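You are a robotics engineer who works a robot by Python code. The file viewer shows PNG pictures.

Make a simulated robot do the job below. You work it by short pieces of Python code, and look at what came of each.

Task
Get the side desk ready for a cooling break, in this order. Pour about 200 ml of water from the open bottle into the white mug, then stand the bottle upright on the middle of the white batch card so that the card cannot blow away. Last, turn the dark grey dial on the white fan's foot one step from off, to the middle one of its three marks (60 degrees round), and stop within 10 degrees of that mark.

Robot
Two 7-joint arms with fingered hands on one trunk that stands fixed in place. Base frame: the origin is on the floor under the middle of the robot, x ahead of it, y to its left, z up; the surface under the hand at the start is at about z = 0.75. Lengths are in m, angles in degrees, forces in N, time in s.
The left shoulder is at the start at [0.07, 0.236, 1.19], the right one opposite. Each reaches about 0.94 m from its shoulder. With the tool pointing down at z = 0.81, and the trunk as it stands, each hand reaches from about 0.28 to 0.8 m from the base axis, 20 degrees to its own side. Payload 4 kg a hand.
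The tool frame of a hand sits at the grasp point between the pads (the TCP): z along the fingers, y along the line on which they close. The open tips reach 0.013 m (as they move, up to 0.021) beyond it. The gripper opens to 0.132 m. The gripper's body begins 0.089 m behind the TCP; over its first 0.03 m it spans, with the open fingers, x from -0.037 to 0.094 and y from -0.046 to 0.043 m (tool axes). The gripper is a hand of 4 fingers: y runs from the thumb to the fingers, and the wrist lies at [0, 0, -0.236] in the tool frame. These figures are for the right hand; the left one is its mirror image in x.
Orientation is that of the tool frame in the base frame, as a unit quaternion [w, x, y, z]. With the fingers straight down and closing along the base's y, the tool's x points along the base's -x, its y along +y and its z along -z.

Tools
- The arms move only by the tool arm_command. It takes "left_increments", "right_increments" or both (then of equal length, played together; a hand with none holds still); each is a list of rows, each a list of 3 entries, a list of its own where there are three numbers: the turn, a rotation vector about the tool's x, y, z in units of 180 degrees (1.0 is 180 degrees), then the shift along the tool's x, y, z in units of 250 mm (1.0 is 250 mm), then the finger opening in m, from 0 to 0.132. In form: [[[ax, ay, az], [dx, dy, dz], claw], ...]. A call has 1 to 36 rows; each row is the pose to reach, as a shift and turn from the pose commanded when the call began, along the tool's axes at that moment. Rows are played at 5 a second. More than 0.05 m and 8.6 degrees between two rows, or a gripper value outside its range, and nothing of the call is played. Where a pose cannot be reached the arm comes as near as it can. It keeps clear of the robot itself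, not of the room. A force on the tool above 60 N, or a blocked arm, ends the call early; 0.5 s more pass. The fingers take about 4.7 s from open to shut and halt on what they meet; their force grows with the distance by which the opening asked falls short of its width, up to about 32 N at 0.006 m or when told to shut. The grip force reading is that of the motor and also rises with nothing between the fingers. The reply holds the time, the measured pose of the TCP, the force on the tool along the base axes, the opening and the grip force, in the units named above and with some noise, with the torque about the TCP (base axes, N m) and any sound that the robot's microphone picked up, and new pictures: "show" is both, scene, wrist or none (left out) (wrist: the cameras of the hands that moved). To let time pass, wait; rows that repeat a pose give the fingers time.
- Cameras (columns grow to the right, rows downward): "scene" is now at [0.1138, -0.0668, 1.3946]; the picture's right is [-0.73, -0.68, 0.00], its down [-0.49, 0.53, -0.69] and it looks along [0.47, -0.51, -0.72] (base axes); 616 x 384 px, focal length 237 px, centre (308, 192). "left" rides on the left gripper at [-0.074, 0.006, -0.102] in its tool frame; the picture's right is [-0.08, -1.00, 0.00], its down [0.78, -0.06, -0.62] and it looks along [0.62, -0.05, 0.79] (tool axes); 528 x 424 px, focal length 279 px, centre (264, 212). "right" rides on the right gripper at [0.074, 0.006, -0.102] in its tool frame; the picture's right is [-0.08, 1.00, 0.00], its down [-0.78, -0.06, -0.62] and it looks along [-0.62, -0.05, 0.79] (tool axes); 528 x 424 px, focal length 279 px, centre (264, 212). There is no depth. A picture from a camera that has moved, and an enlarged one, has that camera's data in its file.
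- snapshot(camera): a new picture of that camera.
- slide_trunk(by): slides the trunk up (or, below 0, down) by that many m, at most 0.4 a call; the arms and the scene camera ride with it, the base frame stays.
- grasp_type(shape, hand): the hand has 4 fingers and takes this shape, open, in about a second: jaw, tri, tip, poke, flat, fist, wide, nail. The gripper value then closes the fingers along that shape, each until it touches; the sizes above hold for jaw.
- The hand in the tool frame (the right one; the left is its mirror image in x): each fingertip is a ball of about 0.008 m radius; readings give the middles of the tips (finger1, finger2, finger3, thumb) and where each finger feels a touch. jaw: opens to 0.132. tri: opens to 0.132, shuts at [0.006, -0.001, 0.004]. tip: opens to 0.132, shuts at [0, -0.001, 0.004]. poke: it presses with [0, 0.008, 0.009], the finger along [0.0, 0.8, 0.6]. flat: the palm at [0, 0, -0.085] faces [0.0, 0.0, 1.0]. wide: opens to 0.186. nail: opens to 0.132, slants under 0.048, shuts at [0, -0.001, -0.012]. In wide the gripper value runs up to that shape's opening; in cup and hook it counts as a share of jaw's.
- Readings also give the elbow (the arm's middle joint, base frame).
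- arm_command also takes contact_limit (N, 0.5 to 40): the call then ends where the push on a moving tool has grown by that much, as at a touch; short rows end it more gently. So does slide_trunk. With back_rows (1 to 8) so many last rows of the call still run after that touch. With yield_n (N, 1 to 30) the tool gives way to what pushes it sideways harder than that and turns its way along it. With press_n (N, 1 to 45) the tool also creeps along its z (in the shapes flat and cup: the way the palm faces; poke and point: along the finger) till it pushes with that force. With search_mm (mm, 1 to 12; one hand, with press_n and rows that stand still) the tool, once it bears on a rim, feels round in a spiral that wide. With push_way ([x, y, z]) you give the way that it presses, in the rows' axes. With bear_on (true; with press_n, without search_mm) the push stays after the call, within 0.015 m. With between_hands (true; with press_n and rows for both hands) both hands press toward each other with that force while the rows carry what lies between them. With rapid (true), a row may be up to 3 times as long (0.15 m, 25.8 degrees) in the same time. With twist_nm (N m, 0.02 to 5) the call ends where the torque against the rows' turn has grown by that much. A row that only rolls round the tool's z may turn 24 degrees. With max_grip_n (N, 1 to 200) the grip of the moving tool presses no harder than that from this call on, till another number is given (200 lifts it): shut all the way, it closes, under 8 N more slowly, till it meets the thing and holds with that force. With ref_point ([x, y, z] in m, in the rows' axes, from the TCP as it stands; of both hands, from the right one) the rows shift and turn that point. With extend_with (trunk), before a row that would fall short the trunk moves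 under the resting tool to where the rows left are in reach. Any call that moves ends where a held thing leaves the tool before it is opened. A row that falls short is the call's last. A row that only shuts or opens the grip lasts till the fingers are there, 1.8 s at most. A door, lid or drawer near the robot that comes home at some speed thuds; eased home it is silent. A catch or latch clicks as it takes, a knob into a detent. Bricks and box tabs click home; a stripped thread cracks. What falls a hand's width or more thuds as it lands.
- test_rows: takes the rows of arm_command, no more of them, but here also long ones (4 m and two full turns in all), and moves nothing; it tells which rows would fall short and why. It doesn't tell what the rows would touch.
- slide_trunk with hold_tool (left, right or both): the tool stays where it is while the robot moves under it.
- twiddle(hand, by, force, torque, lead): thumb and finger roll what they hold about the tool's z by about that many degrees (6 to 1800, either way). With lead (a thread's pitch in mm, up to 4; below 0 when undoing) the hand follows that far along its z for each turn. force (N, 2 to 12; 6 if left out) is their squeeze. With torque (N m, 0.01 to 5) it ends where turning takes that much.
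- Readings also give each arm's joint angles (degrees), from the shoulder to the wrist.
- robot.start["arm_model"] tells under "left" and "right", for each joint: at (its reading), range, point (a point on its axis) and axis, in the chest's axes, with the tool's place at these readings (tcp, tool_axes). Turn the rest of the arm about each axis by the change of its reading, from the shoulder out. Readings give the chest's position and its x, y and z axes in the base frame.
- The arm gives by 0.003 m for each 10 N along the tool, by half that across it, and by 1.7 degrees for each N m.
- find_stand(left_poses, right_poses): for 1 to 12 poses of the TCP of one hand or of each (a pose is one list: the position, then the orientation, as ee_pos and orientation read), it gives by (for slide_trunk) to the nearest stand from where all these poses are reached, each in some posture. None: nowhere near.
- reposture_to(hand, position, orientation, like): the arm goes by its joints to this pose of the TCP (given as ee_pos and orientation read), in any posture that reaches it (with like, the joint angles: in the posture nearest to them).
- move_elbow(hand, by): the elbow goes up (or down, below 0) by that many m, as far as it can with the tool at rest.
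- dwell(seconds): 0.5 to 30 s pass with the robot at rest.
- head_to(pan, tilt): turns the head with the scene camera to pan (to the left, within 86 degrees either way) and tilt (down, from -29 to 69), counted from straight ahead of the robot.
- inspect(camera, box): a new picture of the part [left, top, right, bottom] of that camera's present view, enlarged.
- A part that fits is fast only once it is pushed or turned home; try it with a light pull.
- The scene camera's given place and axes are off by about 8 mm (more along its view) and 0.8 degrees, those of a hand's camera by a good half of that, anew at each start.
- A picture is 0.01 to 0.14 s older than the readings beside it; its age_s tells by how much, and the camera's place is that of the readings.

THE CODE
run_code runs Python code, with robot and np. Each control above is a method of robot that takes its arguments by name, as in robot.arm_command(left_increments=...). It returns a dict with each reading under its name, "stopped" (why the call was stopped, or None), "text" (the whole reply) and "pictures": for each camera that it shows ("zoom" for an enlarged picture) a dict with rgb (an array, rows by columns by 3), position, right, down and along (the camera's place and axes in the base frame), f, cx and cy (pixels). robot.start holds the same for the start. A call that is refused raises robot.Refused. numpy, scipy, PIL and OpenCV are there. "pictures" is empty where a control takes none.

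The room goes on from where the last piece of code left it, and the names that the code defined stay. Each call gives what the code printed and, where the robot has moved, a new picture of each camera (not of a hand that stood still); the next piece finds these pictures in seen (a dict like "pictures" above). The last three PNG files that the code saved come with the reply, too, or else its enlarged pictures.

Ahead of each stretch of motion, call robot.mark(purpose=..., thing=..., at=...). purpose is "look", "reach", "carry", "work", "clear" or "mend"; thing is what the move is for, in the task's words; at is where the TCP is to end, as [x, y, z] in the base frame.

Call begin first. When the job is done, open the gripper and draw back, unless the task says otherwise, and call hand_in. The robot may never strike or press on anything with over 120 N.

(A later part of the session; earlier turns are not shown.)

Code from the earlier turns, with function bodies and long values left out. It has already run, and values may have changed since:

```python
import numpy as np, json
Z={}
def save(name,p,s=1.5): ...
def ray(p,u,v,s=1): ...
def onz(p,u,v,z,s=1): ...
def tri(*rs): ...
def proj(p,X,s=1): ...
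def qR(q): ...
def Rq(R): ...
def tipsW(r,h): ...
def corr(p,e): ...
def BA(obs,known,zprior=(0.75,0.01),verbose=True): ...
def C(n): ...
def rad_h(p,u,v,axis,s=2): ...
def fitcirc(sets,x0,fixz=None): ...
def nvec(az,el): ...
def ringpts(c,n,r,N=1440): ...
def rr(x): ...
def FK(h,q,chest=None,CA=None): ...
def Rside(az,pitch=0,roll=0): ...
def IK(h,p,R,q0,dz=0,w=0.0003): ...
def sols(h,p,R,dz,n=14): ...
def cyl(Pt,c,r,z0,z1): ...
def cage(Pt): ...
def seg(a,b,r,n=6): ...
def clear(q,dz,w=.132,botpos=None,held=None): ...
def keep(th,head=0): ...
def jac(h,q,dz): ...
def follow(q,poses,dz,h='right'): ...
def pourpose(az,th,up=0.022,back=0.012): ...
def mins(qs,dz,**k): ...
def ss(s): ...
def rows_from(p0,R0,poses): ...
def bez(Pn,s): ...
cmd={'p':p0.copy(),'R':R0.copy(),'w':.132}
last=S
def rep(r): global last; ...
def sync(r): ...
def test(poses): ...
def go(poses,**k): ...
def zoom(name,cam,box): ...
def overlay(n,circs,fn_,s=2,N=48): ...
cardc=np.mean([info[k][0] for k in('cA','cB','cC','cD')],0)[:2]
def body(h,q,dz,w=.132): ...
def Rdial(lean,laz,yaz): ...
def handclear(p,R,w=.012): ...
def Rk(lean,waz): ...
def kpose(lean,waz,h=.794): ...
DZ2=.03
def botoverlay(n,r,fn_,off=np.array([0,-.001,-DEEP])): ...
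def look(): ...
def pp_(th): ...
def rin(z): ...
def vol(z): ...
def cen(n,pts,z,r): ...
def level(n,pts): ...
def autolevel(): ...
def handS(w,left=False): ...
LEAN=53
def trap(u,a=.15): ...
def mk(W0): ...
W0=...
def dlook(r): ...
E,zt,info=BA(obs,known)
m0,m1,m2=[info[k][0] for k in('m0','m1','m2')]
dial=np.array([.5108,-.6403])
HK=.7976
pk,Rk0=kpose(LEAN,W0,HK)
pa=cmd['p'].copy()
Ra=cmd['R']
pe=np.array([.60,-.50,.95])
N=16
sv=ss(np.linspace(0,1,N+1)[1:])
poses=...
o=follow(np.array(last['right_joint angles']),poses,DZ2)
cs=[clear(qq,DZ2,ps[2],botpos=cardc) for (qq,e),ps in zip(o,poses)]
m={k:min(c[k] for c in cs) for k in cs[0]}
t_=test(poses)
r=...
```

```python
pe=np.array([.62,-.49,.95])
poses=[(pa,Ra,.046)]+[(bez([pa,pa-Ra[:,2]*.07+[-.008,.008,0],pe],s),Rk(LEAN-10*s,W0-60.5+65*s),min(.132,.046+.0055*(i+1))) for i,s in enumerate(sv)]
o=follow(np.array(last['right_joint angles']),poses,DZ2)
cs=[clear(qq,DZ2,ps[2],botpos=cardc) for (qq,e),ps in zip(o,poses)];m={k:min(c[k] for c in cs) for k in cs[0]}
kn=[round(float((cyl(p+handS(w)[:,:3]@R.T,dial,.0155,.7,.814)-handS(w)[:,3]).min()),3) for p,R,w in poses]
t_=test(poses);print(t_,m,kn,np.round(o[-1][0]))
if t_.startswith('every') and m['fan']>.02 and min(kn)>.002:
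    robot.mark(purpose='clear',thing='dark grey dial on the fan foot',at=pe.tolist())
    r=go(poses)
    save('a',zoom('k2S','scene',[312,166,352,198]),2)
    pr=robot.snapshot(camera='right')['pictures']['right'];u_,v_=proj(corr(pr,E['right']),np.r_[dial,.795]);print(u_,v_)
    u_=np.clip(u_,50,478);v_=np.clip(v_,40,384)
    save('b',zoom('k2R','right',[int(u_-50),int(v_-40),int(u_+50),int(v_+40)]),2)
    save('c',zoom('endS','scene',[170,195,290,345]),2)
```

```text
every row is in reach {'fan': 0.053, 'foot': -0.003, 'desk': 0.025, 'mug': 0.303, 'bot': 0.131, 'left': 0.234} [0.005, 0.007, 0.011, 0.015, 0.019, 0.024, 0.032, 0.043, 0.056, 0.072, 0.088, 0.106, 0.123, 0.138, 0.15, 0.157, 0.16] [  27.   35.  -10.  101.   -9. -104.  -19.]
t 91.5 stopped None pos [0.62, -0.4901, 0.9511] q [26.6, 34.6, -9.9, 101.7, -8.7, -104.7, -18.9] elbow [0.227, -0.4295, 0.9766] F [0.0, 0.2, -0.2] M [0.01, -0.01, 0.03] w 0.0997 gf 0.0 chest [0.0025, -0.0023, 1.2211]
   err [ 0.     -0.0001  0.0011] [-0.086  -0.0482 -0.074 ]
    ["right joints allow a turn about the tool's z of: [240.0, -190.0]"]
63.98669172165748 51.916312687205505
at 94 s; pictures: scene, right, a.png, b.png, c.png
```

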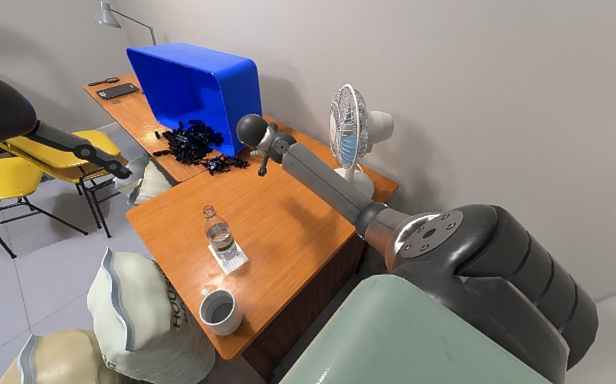

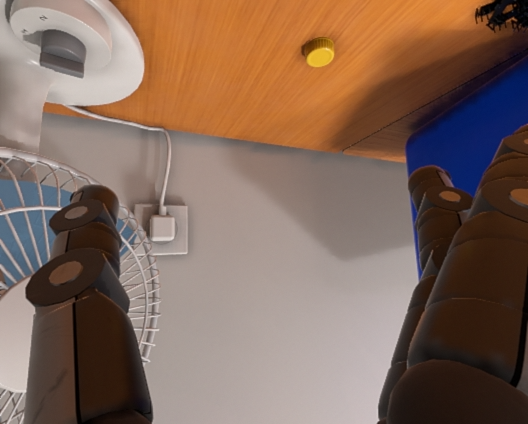

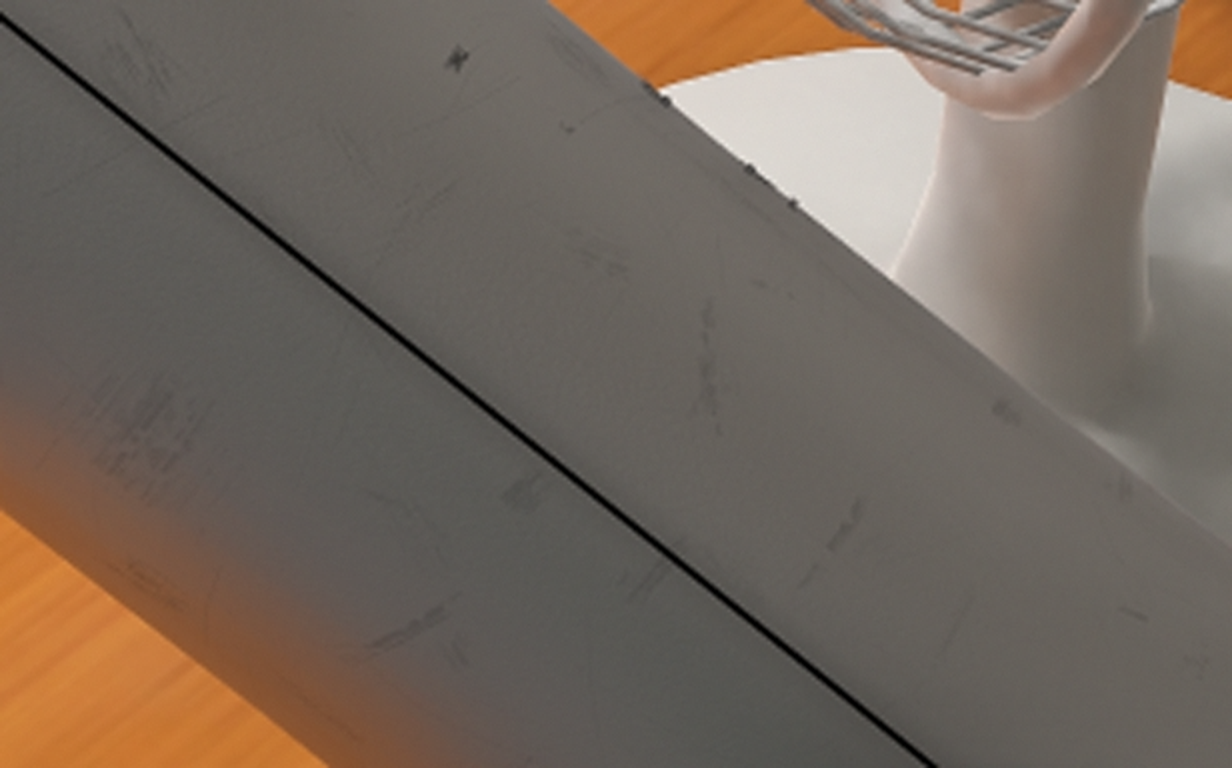

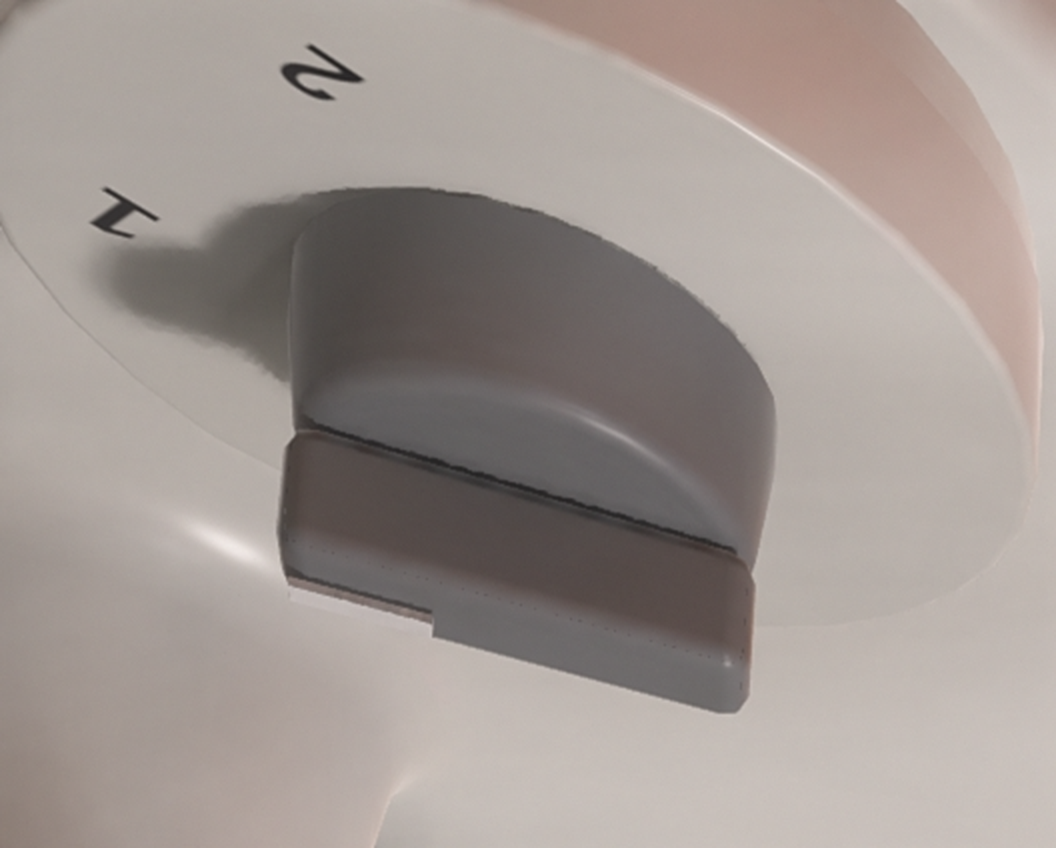

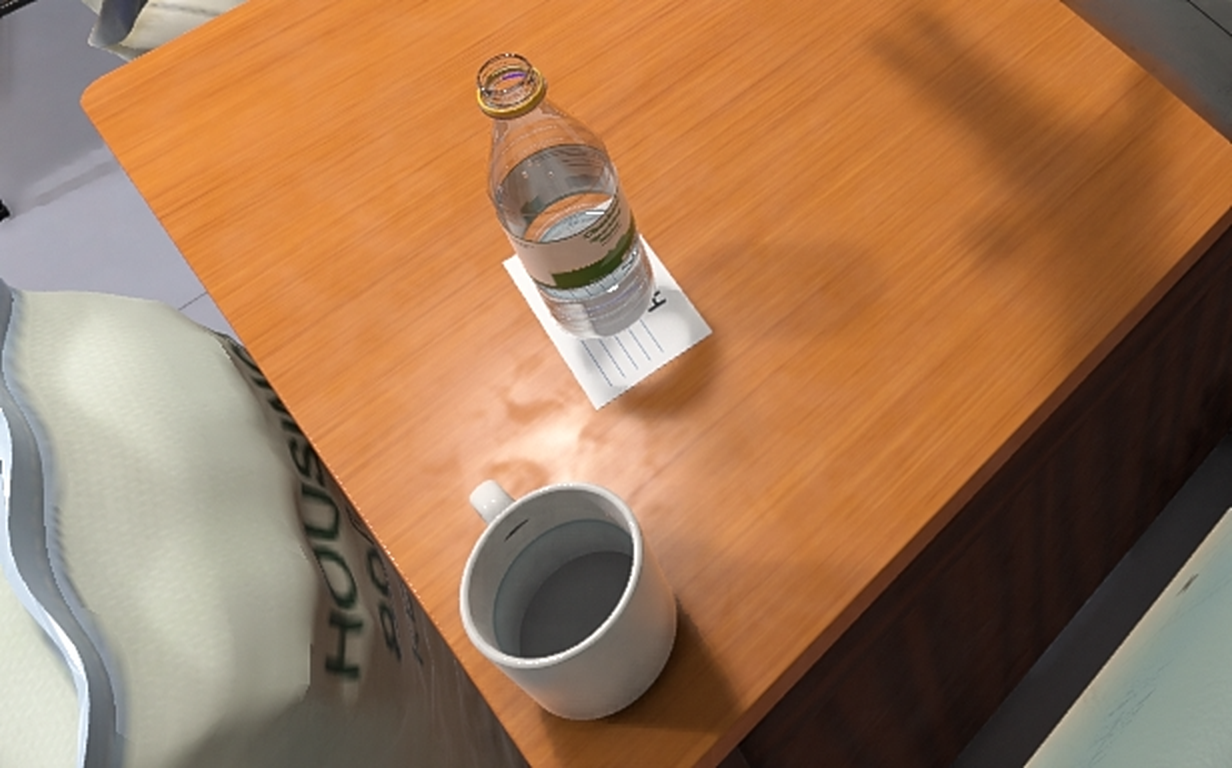

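```python
p=C('k2R');azf=lambda v:np.degrees(np.arctan2(v[1],v[0]))%360
print('bar az',azf(onz(p,305,420,.802,2)-onz(p,735,551,.802,2)),azf(onz(p,434,637,.813,2)-onz(p,720,712,.813,2)))
a1,a2=onz(p,122,213,.7873,2),onz(p,320,74,.7873,2);print('marks',a1,a2,'mark 1 az',azf(a1-a2)-60,azf(m1[:2]-dial))
p=C('endS');cA,cB,cD=[onz(p,u,v,zt,2) for u,v in((597,409),(712,331),(502,263))]
print('card middle',(cB+cD)/2,'was',cardc,'bottle base',fitcirc([(p,[(560,323),(580,336),(605,337),(635,322),(652,298)],2)],[.56,-.18,.75,.03],fixz=zt+.002)[0],'mouth',onz(p,505,74,zt+.211,2))
```

```text
bar az 169.20716403784257 171.06869761355475
marks [ 0.485  -0.6357  0.7873] [ 0.5019 -0.6156  0.7873] mark 1 az 170.01464658959742 170.74177027109013
card middle [ 0.5654 -0.1867  0.7515] was [ 0.5657 -0.1868] bottle base [ 0.5657 -0.1874  0.75    0.0299] mouth [ 0.5663 -0.1874  0.9625]
at 94 s; pictures: none, as the robot has not moved
```

Request:
hand_in()

```text
Handed in.
```

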